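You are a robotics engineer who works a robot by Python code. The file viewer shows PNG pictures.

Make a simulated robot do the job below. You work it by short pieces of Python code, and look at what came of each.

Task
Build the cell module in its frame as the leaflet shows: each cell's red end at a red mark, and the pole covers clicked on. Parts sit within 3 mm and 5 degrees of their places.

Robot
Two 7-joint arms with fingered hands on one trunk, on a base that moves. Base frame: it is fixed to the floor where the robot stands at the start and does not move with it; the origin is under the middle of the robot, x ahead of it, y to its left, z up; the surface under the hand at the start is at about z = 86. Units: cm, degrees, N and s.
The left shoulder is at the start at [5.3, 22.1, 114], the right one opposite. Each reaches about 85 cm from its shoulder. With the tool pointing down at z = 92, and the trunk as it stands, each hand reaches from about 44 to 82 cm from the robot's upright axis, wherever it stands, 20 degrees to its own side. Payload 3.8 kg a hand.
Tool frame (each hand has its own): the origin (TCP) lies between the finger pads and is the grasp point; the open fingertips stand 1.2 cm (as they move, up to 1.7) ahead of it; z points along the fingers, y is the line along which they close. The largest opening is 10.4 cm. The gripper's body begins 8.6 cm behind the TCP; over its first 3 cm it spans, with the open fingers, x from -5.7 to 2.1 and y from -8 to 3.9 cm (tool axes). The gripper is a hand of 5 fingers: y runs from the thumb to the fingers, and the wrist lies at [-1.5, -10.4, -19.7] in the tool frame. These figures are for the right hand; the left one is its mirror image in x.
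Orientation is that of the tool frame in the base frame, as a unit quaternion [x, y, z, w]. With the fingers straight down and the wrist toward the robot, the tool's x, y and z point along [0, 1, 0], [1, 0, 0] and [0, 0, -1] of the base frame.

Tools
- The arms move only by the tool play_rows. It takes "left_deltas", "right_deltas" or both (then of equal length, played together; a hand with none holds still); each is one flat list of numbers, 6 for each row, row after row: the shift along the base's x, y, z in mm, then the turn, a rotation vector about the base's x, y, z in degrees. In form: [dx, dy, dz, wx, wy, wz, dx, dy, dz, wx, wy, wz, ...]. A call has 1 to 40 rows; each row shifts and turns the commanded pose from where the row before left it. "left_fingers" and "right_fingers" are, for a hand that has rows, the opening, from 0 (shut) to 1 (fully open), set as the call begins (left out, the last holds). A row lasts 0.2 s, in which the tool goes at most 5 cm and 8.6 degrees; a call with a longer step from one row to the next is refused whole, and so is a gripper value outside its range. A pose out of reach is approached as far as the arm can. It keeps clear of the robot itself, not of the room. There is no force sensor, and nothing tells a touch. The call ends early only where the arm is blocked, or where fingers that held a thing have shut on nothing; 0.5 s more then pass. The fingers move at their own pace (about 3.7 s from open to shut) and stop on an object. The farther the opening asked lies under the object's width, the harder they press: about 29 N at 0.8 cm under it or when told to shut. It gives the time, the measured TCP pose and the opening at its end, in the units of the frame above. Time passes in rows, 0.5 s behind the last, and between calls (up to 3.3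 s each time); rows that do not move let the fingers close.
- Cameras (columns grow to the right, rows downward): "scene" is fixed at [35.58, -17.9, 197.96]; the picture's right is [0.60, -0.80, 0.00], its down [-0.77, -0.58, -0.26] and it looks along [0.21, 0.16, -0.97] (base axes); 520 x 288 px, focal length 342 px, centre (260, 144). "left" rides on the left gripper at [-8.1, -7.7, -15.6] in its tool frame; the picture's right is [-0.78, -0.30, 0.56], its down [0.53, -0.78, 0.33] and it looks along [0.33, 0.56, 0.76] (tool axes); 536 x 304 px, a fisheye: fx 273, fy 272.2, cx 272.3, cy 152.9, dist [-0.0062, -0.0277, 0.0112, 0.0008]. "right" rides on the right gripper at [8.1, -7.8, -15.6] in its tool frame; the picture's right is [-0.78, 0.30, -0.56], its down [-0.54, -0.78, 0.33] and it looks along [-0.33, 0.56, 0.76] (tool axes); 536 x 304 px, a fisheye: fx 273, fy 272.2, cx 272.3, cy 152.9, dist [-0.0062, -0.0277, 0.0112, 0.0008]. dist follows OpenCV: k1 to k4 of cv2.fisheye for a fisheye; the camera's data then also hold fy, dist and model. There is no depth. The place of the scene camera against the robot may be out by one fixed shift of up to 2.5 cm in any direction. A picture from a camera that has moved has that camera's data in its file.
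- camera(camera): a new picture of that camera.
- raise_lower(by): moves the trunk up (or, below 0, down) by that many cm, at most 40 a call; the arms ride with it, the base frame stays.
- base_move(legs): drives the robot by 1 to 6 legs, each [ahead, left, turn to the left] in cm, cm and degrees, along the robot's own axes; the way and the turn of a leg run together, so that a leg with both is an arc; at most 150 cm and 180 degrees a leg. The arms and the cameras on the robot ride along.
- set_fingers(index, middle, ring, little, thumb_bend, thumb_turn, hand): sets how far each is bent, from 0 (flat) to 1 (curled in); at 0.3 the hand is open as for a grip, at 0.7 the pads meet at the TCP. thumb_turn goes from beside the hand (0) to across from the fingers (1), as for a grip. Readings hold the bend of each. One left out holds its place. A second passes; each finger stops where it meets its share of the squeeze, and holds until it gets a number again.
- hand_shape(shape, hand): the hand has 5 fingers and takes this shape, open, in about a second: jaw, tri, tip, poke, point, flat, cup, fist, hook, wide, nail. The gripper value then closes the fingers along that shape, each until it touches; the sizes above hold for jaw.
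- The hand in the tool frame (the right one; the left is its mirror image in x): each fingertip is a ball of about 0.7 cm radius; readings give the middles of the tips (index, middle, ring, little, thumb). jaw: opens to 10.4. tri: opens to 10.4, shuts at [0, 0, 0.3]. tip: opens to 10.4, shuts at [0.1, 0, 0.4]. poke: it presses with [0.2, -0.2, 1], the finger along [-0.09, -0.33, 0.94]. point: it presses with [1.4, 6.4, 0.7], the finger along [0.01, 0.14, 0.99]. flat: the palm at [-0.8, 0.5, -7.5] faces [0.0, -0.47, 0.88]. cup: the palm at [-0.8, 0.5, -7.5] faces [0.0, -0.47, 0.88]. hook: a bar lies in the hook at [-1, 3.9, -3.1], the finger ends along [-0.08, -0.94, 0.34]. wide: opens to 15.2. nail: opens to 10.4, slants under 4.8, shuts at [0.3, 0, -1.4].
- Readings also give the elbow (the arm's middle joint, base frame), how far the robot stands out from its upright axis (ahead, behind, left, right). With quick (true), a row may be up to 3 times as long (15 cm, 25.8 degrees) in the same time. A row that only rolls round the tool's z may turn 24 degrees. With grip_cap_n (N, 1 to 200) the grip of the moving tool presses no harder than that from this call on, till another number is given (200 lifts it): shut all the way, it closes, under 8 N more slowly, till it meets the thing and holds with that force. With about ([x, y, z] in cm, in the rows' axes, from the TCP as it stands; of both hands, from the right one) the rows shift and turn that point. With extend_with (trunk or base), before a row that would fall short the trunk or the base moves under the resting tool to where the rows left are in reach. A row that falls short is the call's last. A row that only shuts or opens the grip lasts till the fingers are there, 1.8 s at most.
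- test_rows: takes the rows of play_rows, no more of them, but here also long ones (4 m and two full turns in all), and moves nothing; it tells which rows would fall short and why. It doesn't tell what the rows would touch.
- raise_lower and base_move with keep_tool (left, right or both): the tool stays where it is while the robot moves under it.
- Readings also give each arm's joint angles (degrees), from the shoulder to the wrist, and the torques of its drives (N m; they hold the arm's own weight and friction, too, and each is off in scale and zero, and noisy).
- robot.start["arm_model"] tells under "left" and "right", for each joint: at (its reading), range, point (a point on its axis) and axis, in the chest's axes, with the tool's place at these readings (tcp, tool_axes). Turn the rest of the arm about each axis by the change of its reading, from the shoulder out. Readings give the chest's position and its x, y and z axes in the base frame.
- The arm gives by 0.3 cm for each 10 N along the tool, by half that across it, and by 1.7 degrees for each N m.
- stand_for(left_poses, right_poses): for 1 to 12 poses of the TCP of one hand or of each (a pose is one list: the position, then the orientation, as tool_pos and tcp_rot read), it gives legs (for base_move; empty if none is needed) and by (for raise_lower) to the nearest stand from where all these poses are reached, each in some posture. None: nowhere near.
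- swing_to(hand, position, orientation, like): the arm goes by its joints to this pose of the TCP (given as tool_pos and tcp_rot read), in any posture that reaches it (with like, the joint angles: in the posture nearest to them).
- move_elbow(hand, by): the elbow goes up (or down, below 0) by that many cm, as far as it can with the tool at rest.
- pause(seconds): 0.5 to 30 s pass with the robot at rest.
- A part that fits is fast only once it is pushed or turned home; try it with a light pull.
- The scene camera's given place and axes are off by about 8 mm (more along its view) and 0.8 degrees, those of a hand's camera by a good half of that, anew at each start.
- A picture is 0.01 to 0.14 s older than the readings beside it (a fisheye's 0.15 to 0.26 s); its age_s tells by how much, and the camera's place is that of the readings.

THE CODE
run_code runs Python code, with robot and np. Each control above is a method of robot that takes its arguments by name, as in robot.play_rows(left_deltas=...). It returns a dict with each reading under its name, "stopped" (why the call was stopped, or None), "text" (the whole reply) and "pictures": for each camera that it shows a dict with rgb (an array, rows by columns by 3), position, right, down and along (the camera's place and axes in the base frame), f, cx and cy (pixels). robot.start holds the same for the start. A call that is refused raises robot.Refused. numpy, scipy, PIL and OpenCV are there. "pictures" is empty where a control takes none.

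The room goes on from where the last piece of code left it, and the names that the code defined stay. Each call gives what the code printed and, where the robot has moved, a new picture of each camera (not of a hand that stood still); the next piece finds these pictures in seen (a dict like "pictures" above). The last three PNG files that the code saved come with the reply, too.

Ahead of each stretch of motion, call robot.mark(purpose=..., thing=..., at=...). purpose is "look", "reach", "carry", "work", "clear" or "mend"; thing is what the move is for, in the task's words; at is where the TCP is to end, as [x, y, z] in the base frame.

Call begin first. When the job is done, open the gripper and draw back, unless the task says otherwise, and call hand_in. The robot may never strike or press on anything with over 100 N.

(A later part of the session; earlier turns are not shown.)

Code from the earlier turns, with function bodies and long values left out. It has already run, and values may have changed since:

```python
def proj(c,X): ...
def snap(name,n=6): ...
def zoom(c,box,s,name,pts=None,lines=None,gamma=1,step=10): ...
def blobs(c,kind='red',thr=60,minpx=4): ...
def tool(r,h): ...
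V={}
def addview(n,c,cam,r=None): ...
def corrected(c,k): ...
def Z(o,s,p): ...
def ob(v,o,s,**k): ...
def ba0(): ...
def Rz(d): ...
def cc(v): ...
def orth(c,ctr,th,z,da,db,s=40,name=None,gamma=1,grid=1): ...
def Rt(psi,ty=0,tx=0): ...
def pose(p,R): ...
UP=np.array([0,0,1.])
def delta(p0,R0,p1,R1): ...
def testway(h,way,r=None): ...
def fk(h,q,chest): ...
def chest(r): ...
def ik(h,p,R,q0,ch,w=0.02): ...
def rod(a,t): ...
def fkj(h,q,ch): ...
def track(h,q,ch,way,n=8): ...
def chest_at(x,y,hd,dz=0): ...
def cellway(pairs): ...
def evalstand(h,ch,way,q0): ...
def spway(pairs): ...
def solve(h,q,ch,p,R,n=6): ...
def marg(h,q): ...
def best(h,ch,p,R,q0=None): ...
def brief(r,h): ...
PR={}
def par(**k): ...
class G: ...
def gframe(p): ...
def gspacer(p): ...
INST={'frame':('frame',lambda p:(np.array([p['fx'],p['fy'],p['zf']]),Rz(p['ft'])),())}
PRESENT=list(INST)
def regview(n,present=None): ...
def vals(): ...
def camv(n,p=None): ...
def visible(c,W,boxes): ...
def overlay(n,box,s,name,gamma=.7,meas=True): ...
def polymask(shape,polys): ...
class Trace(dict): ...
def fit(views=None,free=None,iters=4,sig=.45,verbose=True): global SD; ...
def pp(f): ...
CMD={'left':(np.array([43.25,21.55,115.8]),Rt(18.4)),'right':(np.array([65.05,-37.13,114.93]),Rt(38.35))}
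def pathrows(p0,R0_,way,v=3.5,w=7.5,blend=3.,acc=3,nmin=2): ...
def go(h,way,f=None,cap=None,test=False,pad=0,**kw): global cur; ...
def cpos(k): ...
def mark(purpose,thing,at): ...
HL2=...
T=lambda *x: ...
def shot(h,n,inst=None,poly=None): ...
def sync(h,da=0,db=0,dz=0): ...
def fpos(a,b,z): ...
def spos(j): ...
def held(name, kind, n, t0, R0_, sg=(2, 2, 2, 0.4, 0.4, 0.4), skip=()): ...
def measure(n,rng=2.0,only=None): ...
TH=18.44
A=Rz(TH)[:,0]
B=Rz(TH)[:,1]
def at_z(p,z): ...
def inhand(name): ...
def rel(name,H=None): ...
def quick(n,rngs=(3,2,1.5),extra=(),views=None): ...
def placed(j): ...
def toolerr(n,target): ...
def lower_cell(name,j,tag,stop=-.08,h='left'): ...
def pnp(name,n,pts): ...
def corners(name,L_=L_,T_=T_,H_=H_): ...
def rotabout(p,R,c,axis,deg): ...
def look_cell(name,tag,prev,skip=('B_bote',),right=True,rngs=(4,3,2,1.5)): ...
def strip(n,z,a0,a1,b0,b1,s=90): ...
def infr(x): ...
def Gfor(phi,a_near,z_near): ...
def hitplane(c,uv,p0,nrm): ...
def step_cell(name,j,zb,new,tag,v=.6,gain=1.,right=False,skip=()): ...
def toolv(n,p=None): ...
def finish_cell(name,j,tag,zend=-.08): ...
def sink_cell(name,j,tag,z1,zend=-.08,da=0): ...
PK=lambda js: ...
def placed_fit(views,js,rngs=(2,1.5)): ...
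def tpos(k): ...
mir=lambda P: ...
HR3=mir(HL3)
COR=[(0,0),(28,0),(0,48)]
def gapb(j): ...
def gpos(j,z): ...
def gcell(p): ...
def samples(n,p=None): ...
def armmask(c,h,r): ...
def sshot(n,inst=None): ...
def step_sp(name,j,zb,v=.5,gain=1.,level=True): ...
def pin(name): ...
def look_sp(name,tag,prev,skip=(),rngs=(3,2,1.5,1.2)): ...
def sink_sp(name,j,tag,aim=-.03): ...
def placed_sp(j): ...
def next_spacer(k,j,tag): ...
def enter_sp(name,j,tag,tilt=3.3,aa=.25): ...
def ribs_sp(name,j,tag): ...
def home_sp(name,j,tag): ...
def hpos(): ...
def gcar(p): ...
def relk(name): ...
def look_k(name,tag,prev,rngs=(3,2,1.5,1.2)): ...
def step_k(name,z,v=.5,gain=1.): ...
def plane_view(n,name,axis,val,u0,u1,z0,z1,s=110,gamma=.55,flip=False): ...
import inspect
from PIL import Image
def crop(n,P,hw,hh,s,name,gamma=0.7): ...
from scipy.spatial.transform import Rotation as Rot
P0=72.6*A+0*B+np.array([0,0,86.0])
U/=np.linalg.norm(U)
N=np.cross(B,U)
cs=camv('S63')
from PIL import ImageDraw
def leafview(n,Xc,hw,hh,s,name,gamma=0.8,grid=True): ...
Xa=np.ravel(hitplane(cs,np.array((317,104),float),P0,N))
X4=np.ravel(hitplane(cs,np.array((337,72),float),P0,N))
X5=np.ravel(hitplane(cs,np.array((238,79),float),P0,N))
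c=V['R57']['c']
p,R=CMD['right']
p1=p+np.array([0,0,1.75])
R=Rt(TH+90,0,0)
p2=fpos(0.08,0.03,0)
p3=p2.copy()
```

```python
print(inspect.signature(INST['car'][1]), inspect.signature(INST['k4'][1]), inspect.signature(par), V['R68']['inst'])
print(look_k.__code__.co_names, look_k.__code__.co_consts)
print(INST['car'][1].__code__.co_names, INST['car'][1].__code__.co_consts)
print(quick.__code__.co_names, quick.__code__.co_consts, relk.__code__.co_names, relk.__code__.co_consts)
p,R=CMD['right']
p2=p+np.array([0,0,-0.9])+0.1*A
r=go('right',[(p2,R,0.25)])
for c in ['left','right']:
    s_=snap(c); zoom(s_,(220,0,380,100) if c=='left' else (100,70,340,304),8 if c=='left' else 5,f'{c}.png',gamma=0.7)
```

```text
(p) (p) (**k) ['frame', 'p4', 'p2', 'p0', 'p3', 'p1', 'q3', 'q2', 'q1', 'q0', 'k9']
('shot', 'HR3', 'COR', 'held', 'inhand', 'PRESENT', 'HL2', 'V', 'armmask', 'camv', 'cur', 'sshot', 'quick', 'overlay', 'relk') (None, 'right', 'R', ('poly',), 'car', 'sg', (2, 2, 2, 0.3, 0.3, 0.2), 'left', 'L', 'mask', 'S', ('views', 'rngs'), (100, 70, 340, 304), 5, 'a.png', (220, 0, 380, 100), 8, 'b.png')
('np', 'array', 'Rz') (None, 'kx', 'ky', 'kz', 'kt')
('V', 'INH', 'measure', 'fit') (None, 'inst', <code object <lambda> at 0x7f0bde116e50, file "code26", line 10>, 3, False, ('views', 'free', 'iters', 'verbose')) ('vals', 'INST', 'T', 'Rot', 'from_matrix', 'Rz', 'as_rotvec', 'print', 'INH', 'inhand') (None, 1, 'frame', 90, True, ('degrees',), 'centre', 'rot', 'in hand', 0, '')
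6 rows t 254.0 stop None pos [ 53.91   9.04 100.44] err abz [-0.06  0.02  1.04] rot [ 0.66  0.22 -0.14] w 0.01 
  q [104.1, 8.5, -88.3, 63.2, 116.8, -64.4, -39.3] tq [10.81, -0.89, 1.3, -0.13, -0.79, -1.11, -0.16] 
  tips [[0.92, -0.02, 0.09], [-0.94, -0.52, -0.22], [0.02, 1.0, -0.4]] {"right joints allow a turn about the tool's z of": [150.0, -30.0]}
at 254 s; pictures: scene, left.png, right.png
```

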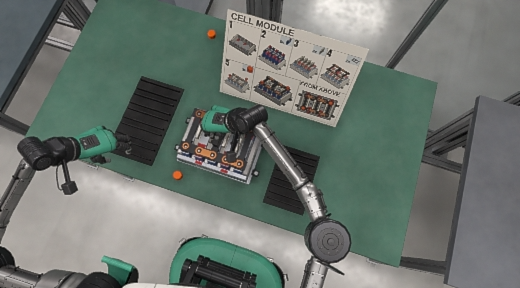

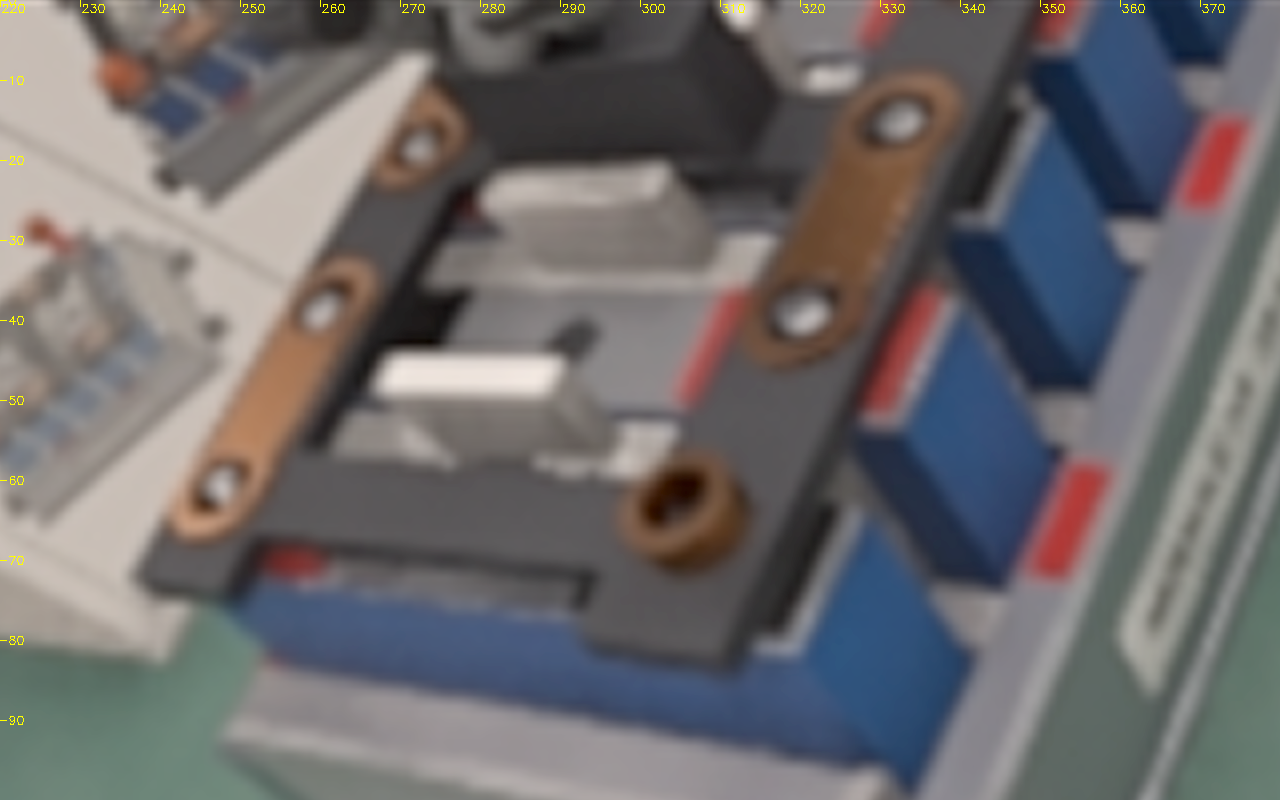

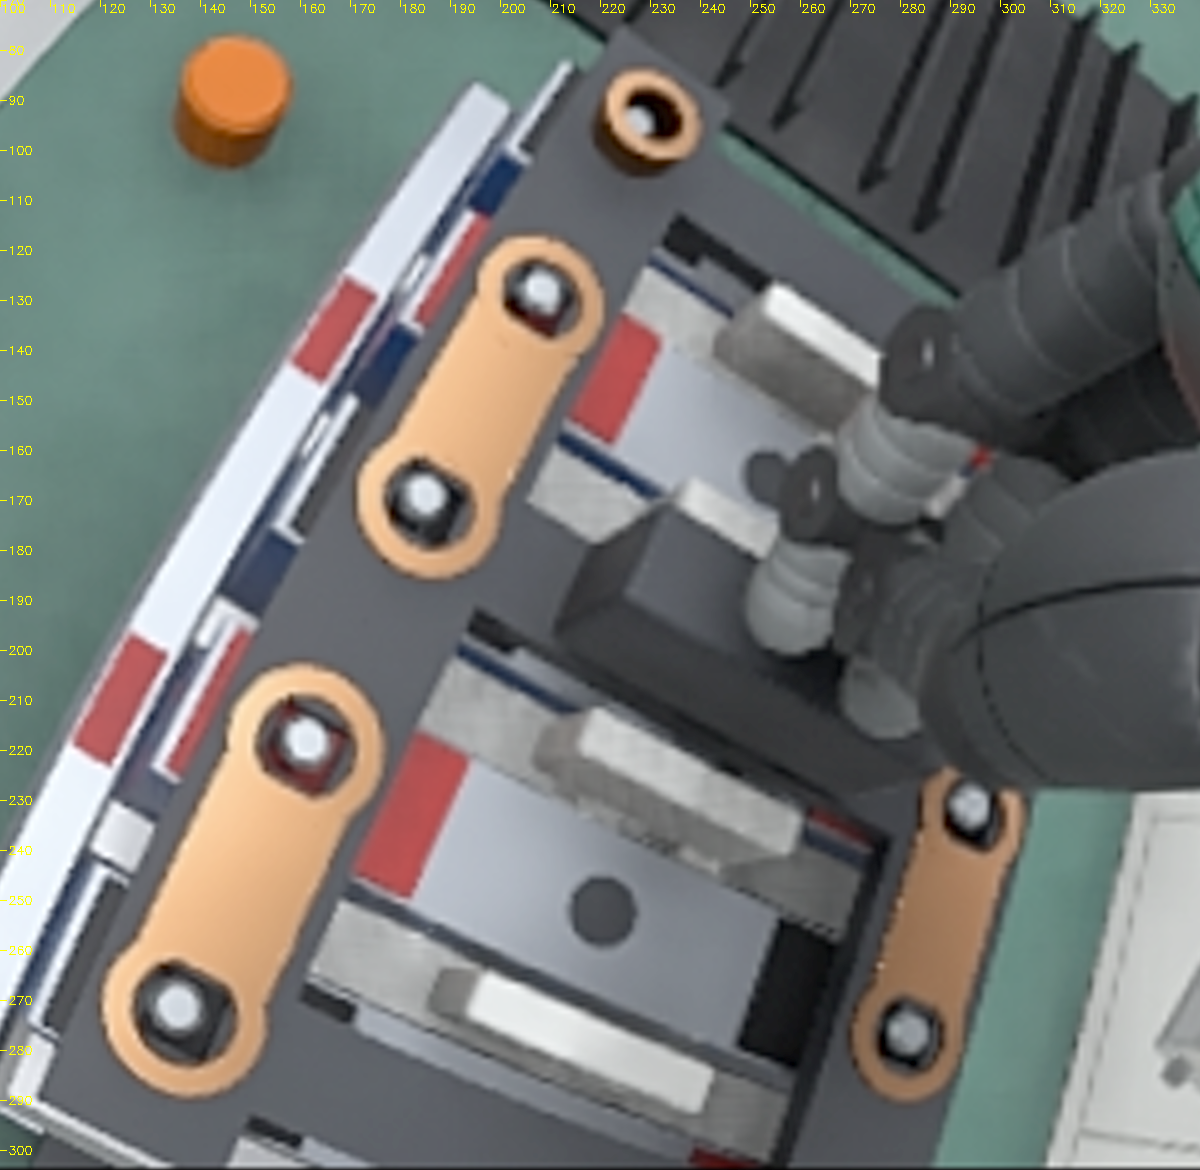

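```python
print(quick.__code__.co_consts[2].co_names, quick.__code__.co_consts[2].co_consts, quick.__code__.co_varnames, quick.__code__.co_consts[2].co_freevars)
import dis
dis.dis(quick)
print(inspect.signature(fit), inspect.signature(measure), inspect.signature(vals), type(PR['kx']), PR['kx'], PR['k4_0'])
print(INST['car'][1](vals()))
print([k for k in PR if k.startswith('R68')])
```

```text
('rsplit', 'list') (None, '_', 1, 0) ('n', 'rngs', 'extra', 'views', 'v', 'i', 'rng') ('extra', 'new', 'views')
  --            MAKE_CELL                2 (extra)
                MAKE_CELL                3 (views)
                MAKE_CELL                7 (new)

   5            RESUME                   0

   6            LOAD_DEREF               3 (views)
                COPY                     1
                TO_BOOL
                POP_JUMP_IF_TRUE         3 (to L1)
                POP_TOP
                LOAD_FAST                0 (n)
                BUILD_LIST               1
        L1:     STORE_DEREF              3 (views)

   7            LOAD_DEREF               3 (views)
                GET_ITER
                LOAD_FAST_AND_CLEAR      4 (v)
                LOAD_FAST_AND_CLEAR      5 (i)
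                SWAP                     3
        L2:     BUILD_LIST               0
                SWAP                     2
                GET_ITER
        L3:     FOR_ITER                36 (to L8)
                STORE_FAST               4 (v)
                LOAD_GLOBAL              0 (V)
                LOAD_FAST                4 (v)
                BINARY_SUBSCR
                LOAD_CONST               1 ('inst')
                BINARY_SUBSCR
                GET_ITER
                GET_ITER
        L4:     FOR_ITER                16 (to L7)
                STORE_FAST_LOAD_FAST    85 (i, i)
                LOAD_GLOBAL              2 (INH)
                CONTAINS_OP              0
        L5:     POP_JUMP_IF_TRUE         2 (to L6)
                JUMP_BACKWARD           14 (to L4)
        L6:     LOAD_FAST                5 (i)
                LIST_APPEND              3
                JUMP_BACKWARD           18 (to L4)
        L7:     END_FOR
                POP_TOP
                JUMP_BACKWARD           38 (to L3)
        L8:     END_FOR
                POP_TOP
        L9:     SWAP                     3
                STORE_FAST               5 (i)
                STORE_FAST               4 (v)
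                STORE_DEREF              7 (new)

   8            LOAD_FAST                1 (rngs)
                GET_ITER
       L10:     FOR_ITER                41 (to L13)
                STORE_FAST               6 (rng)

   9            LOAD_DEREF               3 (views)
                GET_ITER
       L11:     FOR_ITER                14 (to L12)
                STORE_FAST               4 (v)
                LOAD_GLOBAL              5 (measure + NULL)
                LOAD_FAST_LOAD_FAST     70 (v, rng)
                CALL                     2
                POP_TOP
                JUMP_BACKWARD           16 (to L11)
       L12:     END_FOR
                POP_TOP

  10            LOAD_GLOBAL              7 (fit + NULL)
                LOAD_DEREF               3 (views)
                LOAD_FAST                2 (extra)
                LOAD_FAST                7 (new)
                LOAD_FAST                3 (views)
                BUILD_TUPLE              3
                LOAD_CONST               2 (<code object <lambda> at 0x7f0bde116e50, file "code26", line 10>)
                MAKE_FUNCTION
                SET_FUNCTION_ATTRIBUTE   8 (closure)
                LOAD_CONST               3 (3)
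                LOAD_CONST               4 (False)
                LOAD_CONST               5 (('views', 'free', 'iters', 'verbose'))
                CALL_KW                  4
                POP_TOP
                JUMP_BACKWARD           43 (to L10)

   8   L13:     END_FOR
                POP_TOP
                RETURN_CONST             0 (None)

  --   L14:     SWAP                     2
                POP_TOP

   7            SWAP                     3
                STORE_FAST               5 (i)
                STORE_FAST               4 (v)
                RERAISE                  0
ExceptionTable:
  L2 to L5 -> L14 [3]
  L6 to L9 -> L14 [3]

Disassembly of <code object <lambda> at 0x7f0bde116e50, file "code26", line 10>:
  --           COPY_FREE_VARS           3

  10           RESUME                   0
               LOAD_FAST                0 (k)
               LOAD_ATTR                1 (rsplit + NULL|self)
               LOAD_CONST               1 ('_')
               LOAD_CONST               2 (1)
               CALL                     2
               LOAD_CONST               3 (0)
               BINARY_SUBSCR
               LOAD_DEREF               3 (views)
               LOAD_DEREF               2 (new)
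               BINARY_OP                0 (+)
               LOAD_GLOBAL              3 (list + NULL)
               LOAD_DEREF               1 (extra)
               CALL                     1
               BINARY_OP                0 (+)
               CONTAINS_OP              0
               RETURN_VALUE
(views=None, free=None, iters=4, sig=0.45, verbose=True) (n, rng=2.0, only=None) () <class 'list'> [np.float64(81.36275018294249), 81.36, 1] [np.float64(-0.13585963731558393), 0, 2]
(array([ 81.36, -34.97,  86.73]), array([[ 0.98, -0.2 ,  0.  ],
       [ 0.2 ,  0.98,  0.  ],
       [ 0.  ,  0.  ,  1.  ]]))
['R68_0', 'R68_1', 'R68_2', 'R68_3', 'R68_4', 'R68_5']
at 254 s; pictures: none, as the robot has not moved
```

```python
def fixed(name,geo,p0,R0,sg=(2,2,2,0.4,0.4,0.4)):
    for i in range(6): PR[f'{name}_{i}']=[0.,0.,sg[i]]
    M=np.array([A,B,UP]).T
    def f(p,name=name,p0=p0,R0=R0):
        w=np.array([p[f'{name}_{i}'] for i in range(3)]); t=np.array([p[f'{name}_{i}'] for i in range(3,6)])
        return p0+M@t, Rot.from_rotvec(M@np.radians(w)).as_matrix()@R0
    INST[name]=(geo,f,())
def look_f(name,tag,z0=10.05,cams=('right','left'),rngs=(4,3,2,1.5,1.2),rpoly=None,lpoly=None,more=[]):
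    fixed(name,'car',fpos(0,0,z0),Rz(PR['ft'][0]+90))
    vs=[]
    if 'right' in cams:
        shot('right','R'+tag,list(PRESENT)+[name]+more,poly=rpoly or [HR3,COR]); vs.append('R'+tag)
    if 'left' in cams:
        shot('left','L'+tag,list(PRESENT)+[name]+more,poly=lpoly or [HL2]); vs.append('L'+tag)
    quick(vs[0],views=vs,rngs=rngs,extra=[name]+more)
    v=vals(); print(name,'abz',np.round([v[name+'_3'],v[name+'_4'],z0+v[name+'_5']],2),'rot',np.round([v[f'{name}_{i}'] for i in range(3)],2))
    return vs
print(np.shape(HR3),np.shape(HL2),np.shape(COR) if not isinstance(COR,list) else COR, PRESENT)
dis.dis(look_k)
```

```text
(23, 2) (23, 2) [(0, 0), (28, 0), (0, 48)] ['frame', 'p4', 'p2', 'p0', 'p3', 'p1', 'q3', 'q2', 'q1', 'q0']
  2           RESUME                   0

  3           LOAD_GLOBAL              1 (shot + NULL)
              LOAD_CONST               1 ('right')
              LOAD_CONST               2 ('R')
              LOAD_FAST                1 (tag)
              BINARY_OP                0 (+)
              LOAD_GLOBAL              2 (HR3)
              LOAD_GLOBAL              4 (COR)
              BUILD_LIST               2
              LOAD_CONST               3 (('poly',))
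              CALL_KW                  3
              POP_TOP
              LOAD_GLOBAL              7 (held + NULL)
              LOAD_FAST                0 (name)
              LOAD_CONST               4 ('car')
              LOAD_CONST               2 ('R')
              LOAD_FAST                1 (tag)
              BINARY_OP                0 (+)
              BUILD_LIST               3
              LOAD_GLOBAL              9 (inhand + NULL)
              LOAD_FAST                2 (prev)
              CALL                     1
              LIST_EXTEND              1
              CALL_INTRINSIC_1         6 (INTRINSIC_LIST_TO_TUPLE)
              LOAD_CONST               5 ('sg')
              LOAD_CONST               6 ((2, 2, 2, 0.3, 0.3, 0.2))
              BUILD_MAP                1
              CALL_FUNCTION_EX         1
              POP_TOP

  4           LOAD_GLOBAL              1 (shot + NULL)
              LOAD_CONST               7 ('left')
              LOAD_CONST               8 ('L')
              LOAD_FAST                1 (tag)
              BINARY_OP                0 (+)
              LOAD_GLOBAL             10 (PRESENT)
              LOAD_FAST                0 (name)
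              BUILD_LIST               1
              BINARY_OP                0 (+)
              LOAD_GLOBAL             12 (HL2)
              BUILD_LIST               1
              LOAD_CONST               3 (('poly',))
              CALL_KW                  4
              POP_TOP
              LOAD_GLOBAL             14 (V)
              LOAD_CONST               8 ('L')
              LOAD_FAST                1 (tag)
              BINARY_OP                0 (+)
              BINARY_SUBSCR
              LOAD_CONST               9 ('mask')
              COPY                     2
              COPY                     2
              BINARY_SUBSCR
              LOAD_GLOBAL             17 (armmask + NULL)
              LOAD_GLOBAL             19 (camv + NULL)
              LOAD_CONST               8 ('L')
              LOAD_FAST                1 (tag)
              BINARY_OP                0 (+)
              CALL                     1
              LOAD_CONST               1 ('right')
              LOAD_GLOBAL             20 (cur)
              CALL                     3
              BINARY_OP               20 (|=)
              SWAP                     3
              SWAP                     2
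              STORE_SUBSCR
              LOAD_GLOBAL             23 (sshot + NULL)
              LOAD_CONST              10 ('S')
              LOAD_FAST                1 (tag)
              BINARY_OP                0 (+)
              LOAD_GLOBAL             10 (PRESENT)
              LOAD_FAST                0 (name)
              BUILD_LIST               1
              BINARY_OP                0 (+)
              CALL                     2
              POP_TOP

  5           LOAD_GLOBAL             25 (quick + NULL)
              LOAD_CONST               2 ('R')
              LOAD_FAST                1 (tag)
              BINARY_OP                0 (+)
              LOAD_CONST               2 ('R')
              LOAD_FAST                1 (tag)
              BINARY_OP                0 (+)
              LOAD_CONST               8 ('L')
              LOAD_FAST                1 (tag)
              BINARY_OP                0 (+)
              LOAD_CONST              10 ('S')
              LOAD_FAST                1 (tag)
              BINARY_OP                0 (+)
              BUILD_LIST               3
              LOAD_FAST                3 (rngs)
              LOAD_CONST              11 (('views', 'rngs'))
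              CALL_KW                  3
              POP_TOP

  6           LOAD_GLOBAL             27 (overlay + NULL)
              LOAD_CONST               2 ('R')
              LOAD_FAST                1 (tag)
              BINARY_OP                0 (+)
              LOAD_CONST              12 ((100, 70, 340, 304))
              LOAD_CONST              13 (5)
              LOAD_CONST              14 ('a.png')
              CALL                     4
              POP_TOP
              LOAD_GLOBAL             27 (overlay + NULL)
              LOAD_CONST               8 ('L')
              LOAD_FAST                1 (tag)
              BINARY_OP                0 (+)
              LOAD_CONST              15 ((220, 0, 380, 100))
              LOAD_CONST              16 (8)
              LOAD_CONST              17 ('b.png')
              CALL                     4
              POP_TOP
              LOAD_GLOBAL             29 (relk + NULL)
              LOAD_FAST                0 (name)
              CALL                     1
              RETURN_VALUE
at 254 s; pictures: none, as the robot has not moved
```

```python
vs=look_f('kf1','69')
overlay('R69',(100,70,340,304),5,'a.png'); overlay('L69',(220,0,380,100),8,'b.png')
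orth(camv('R69'),fpos(0,0,0)[:2],TH,86.57+10.2,8,11,s=65,name='c.png',gamma=0.55)
```

```text
kf1 abz [ 0.05 -0.11 10.17] rot [-0.26 -0.01  0.02]
at 254 s; pictures: a.png, b.png, c.png
```

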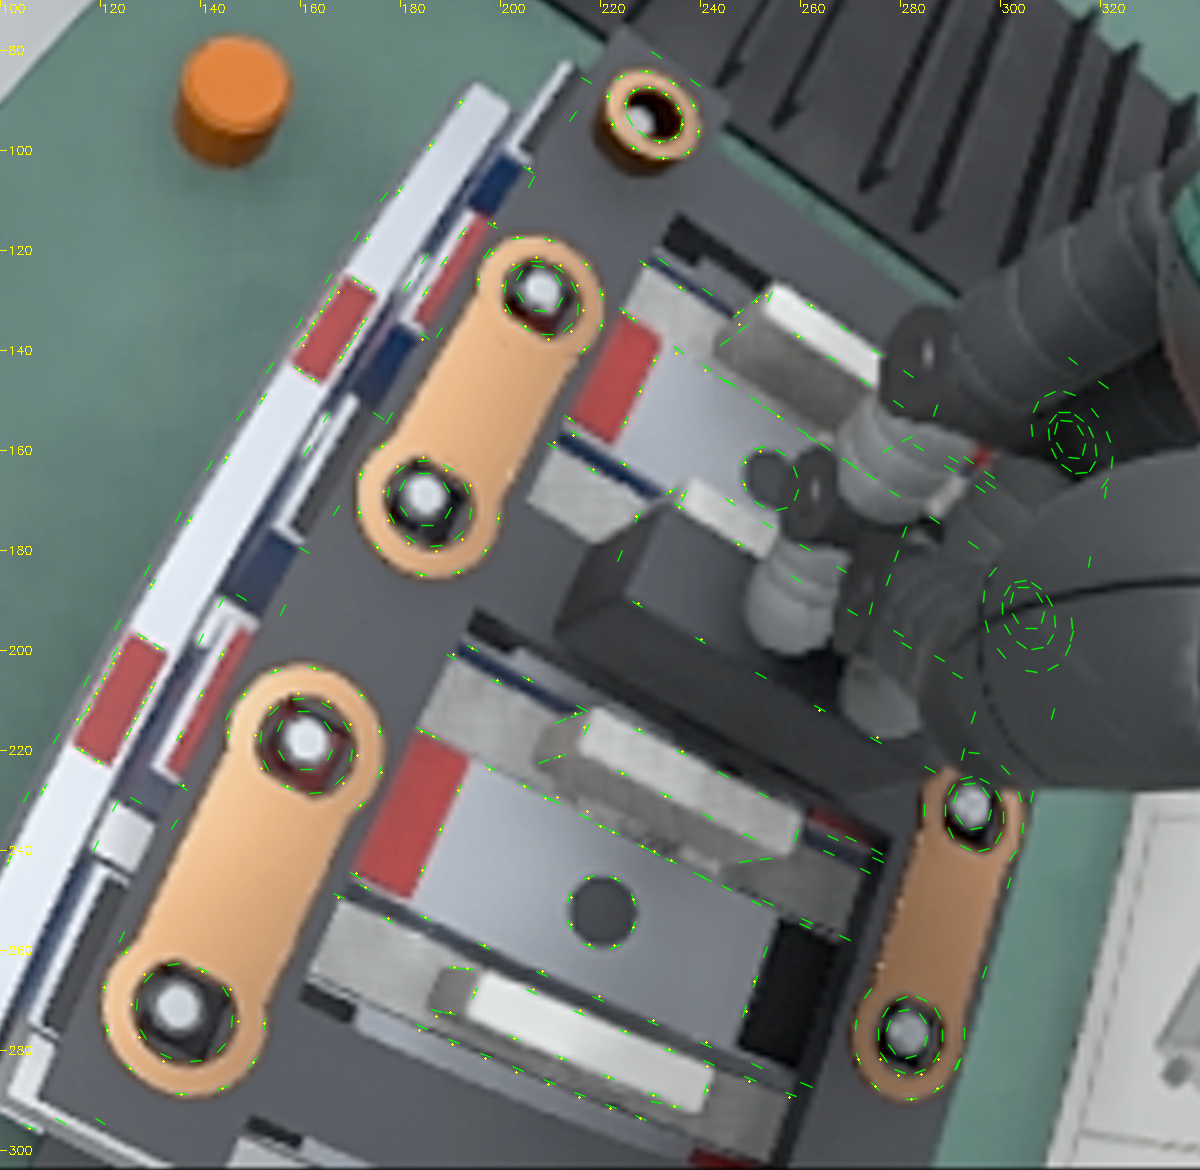

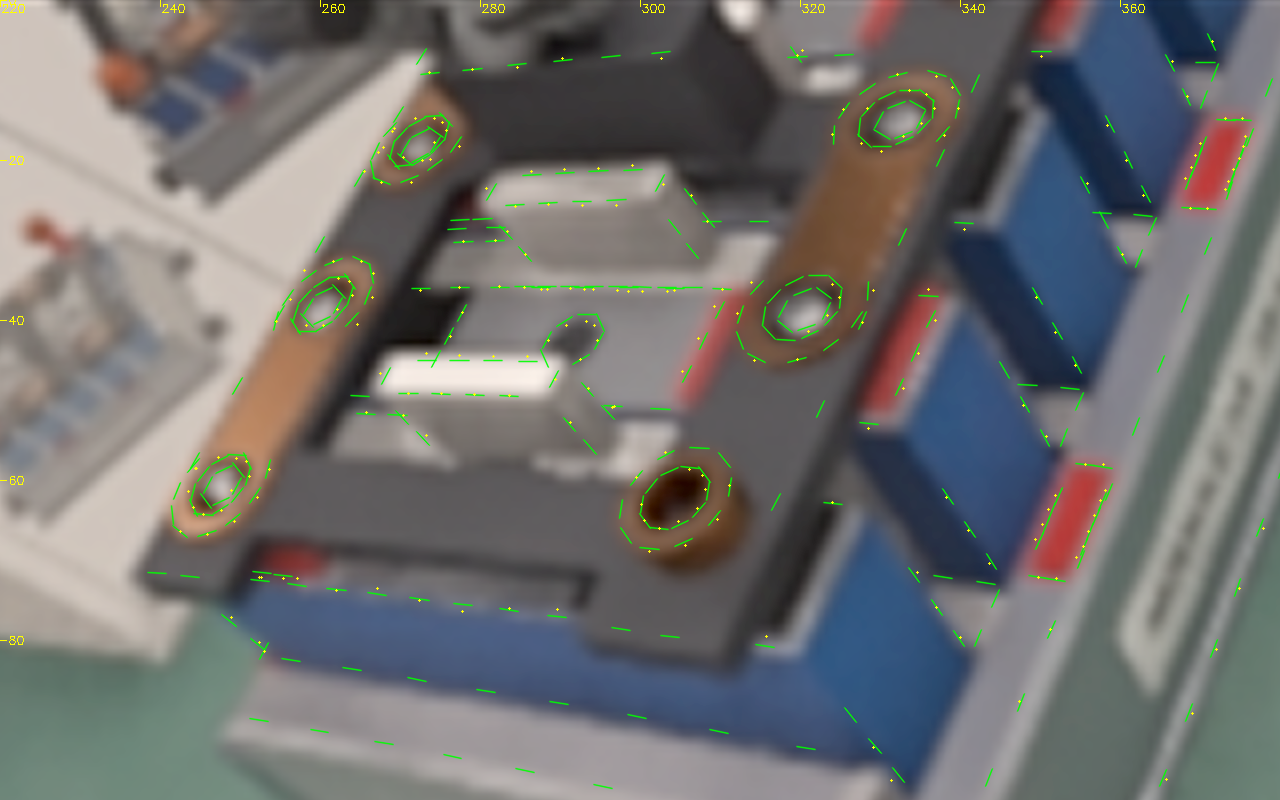

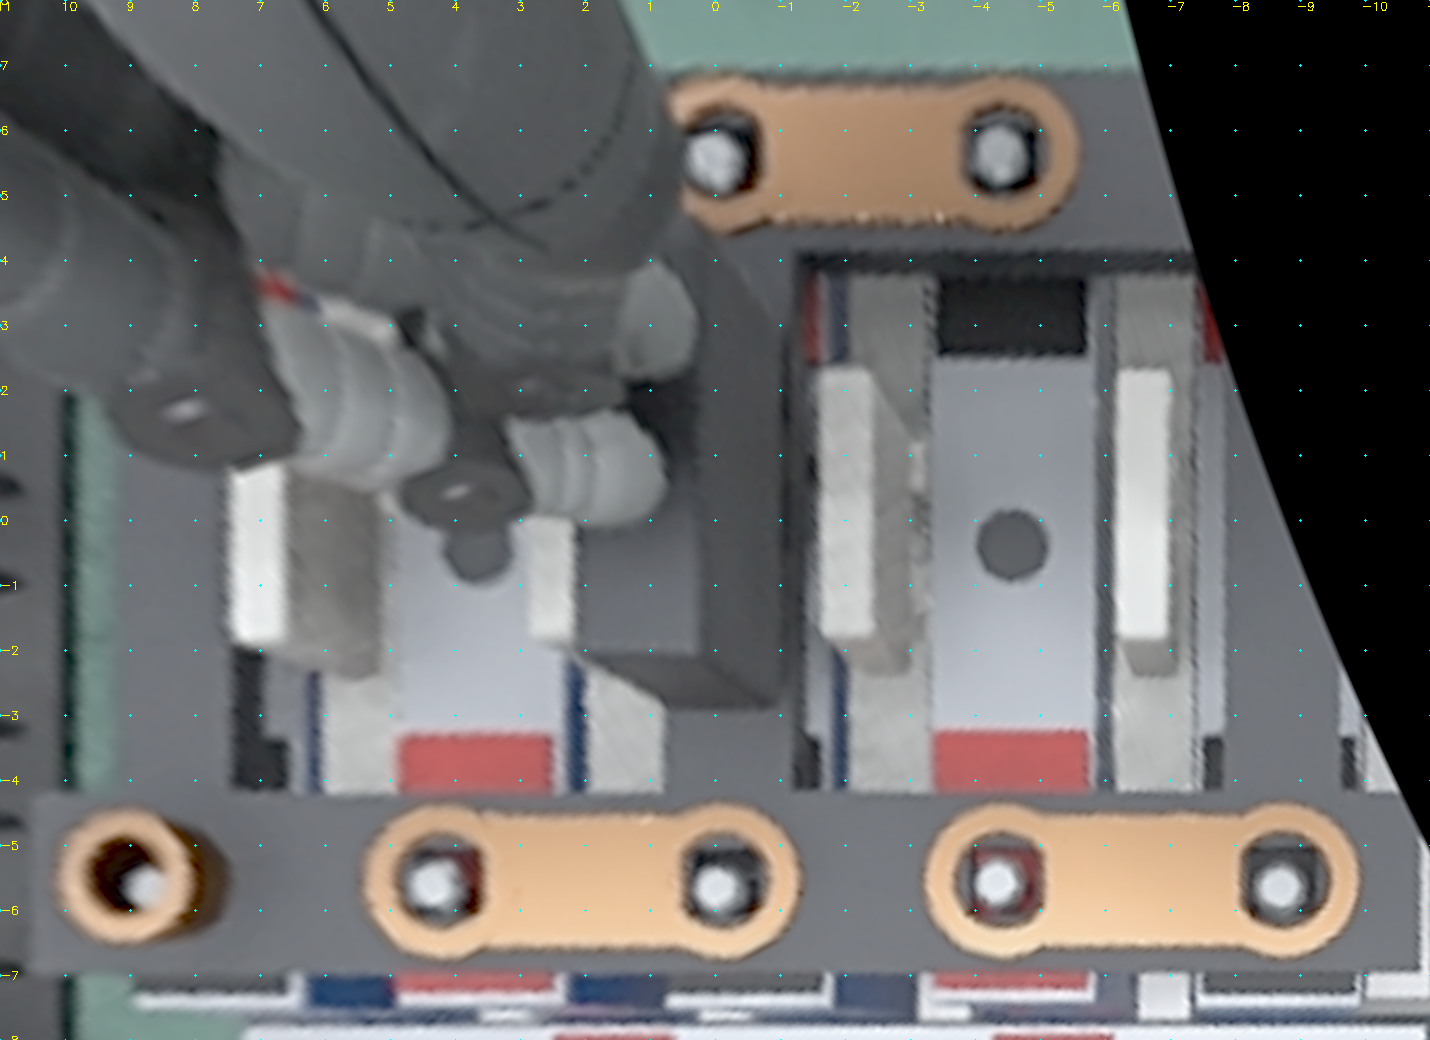

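```python
p,R=CMD['right']
p2=p+np.array([0,0,-1.3])+0.05*A
r=go('right',[(p2,R,0.3)])
vs=look_f('kf2','70')
overlay('R70',(100,70,340,304),5,'a.png'); overlay('L70',(220,0,380,100),8,'b.png')
```

```text
7 rows t 255.7 stop None pos [ 53.85   9.33 100.38] err abz [-0.07  0.32  2.28] rot [ 1.34  0.33 -0.25] w 0.27 
  q [103.7, 8.5, -87.9, 63.1, 116.5, -63.8, -39.4] tq [-2.81, -0.68, -5.28, 1.19, -2.49, -5.34, -0.26] 
  tips [[0.78, -0.46, 0.0], [-0.97, -0.69, -0.41], [-0.08, 0.68, -0.46]] {"right joints allow a turn about the tool's z of": [150.0, -30.0]}
kf2 abz [ 0.05 -0.11 10.16] rot [-0.24  0.07 -0.01]
at 256 s; pictures: scene, a.png, b.png
```

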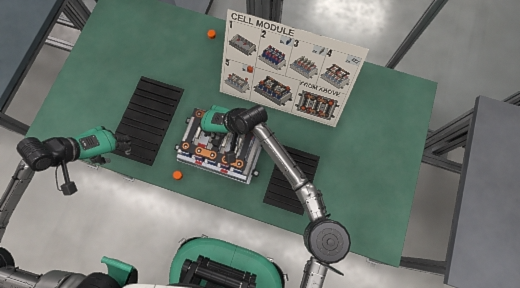

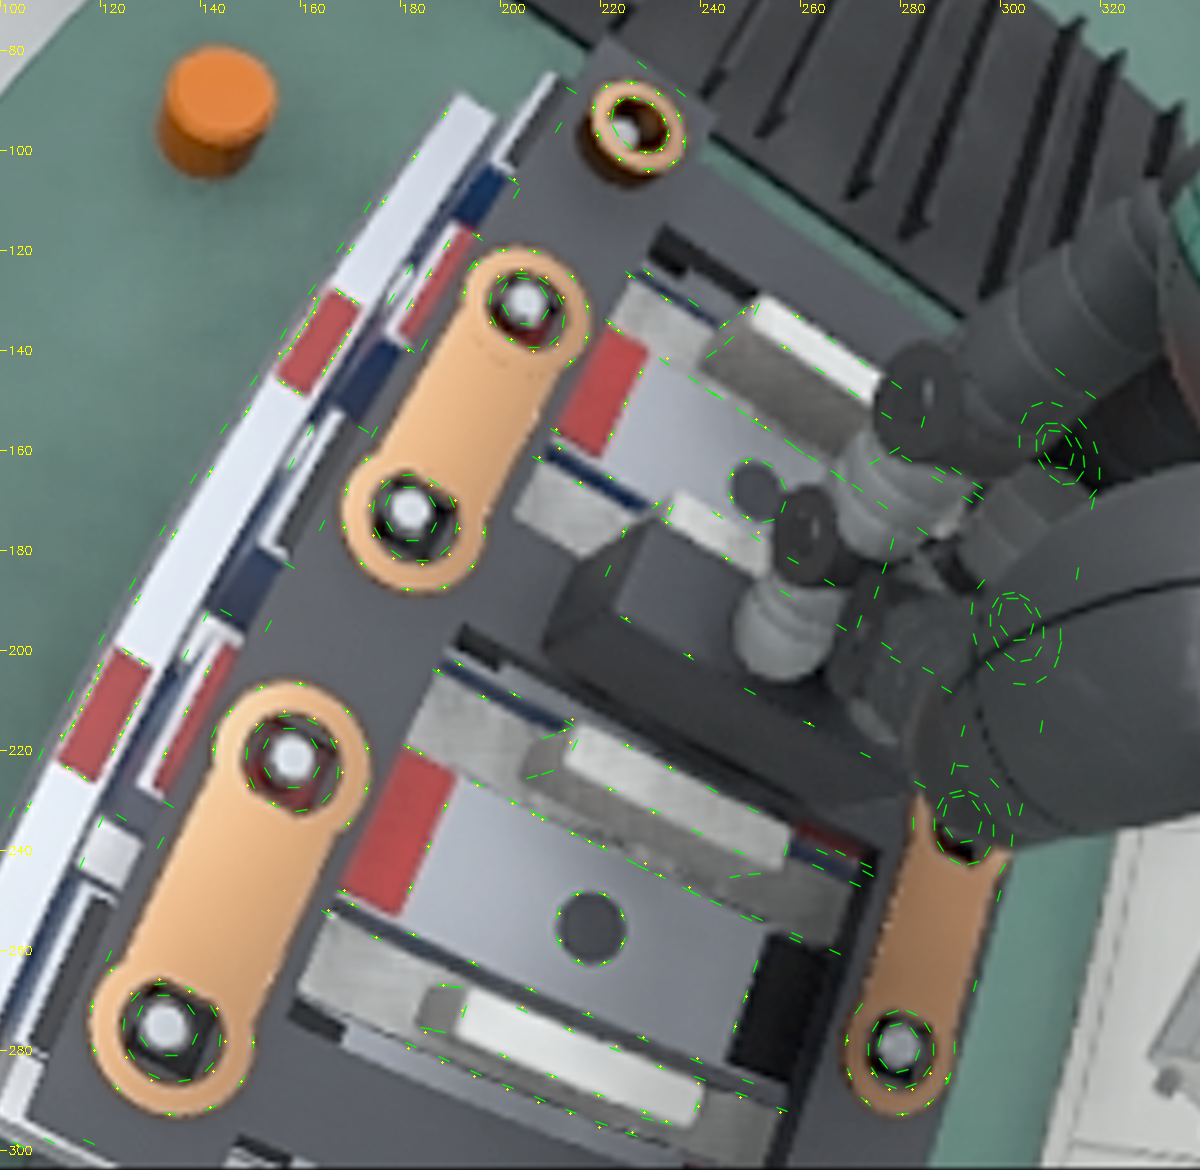

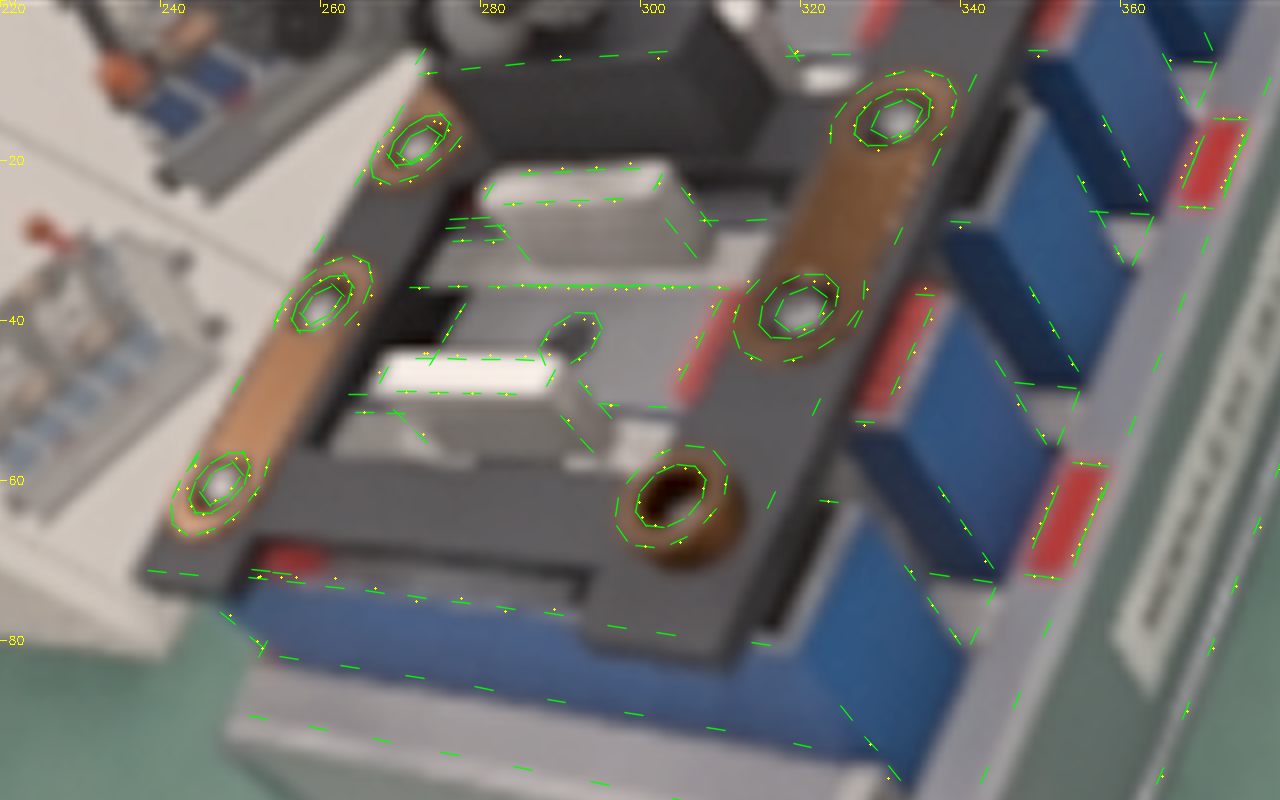

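```python
pk,Rk=INST['car'][1](vals())
def ringpts(pk,Rk,dz):
    L=[]
    for j in range(-2,3):
        for s in (-1,1):
            t=np.linspace(0,2*np.pi,25)
            L.append(pk+(np.c_[j*4.31+1.15*np.cos(t),s*5.6+1.15*np.sin(t),0*t+0.06+dz])@Rk.T)
    return L
def drawl(n,box,s,name,sets,gamma=0.6):
    c=camv(n); im=np.asarray(c['rgb'])[box[1]:box[3],box[0]:box[2]]
    im=(255*(im/255.)**gamma).astype(np.uint8)
    I=Image.fromarray(im).resize((im.shape[1]*s,im.shape[0]*s),Image.BICUBIC); d=ImageDraw.Draw(I)
    for L,col in sets:
        for X in L:
            uv=(proj(c,X)-np.array(box[:2]))*s
            d.line([tuple(q) for q in uv],fill=col,width=1)
    I.save(name)
drawl('R53p',(310,170,370,225),18,'a.png',[(ringpts(pk,Rk,0),(0,255,0)),(ringpts(pk,Rk,0.4),(255,0,0))])
drawl('R2',(190,140,290,230),11,'b.png',[(ringpts(pk,Rk,0),(0,255,0)),(ringpts(pk,Rk,0.4),(255,0,0))])
orth(camv('R58'),(pk+Rk@np.array([2,5.6,0]))[:2],11.8-90,86.79,2.5,9,s=80,name='c.png',gamma=0.45)
```

```text
at 256 s; pictures: a.png, b.png, c.png
```

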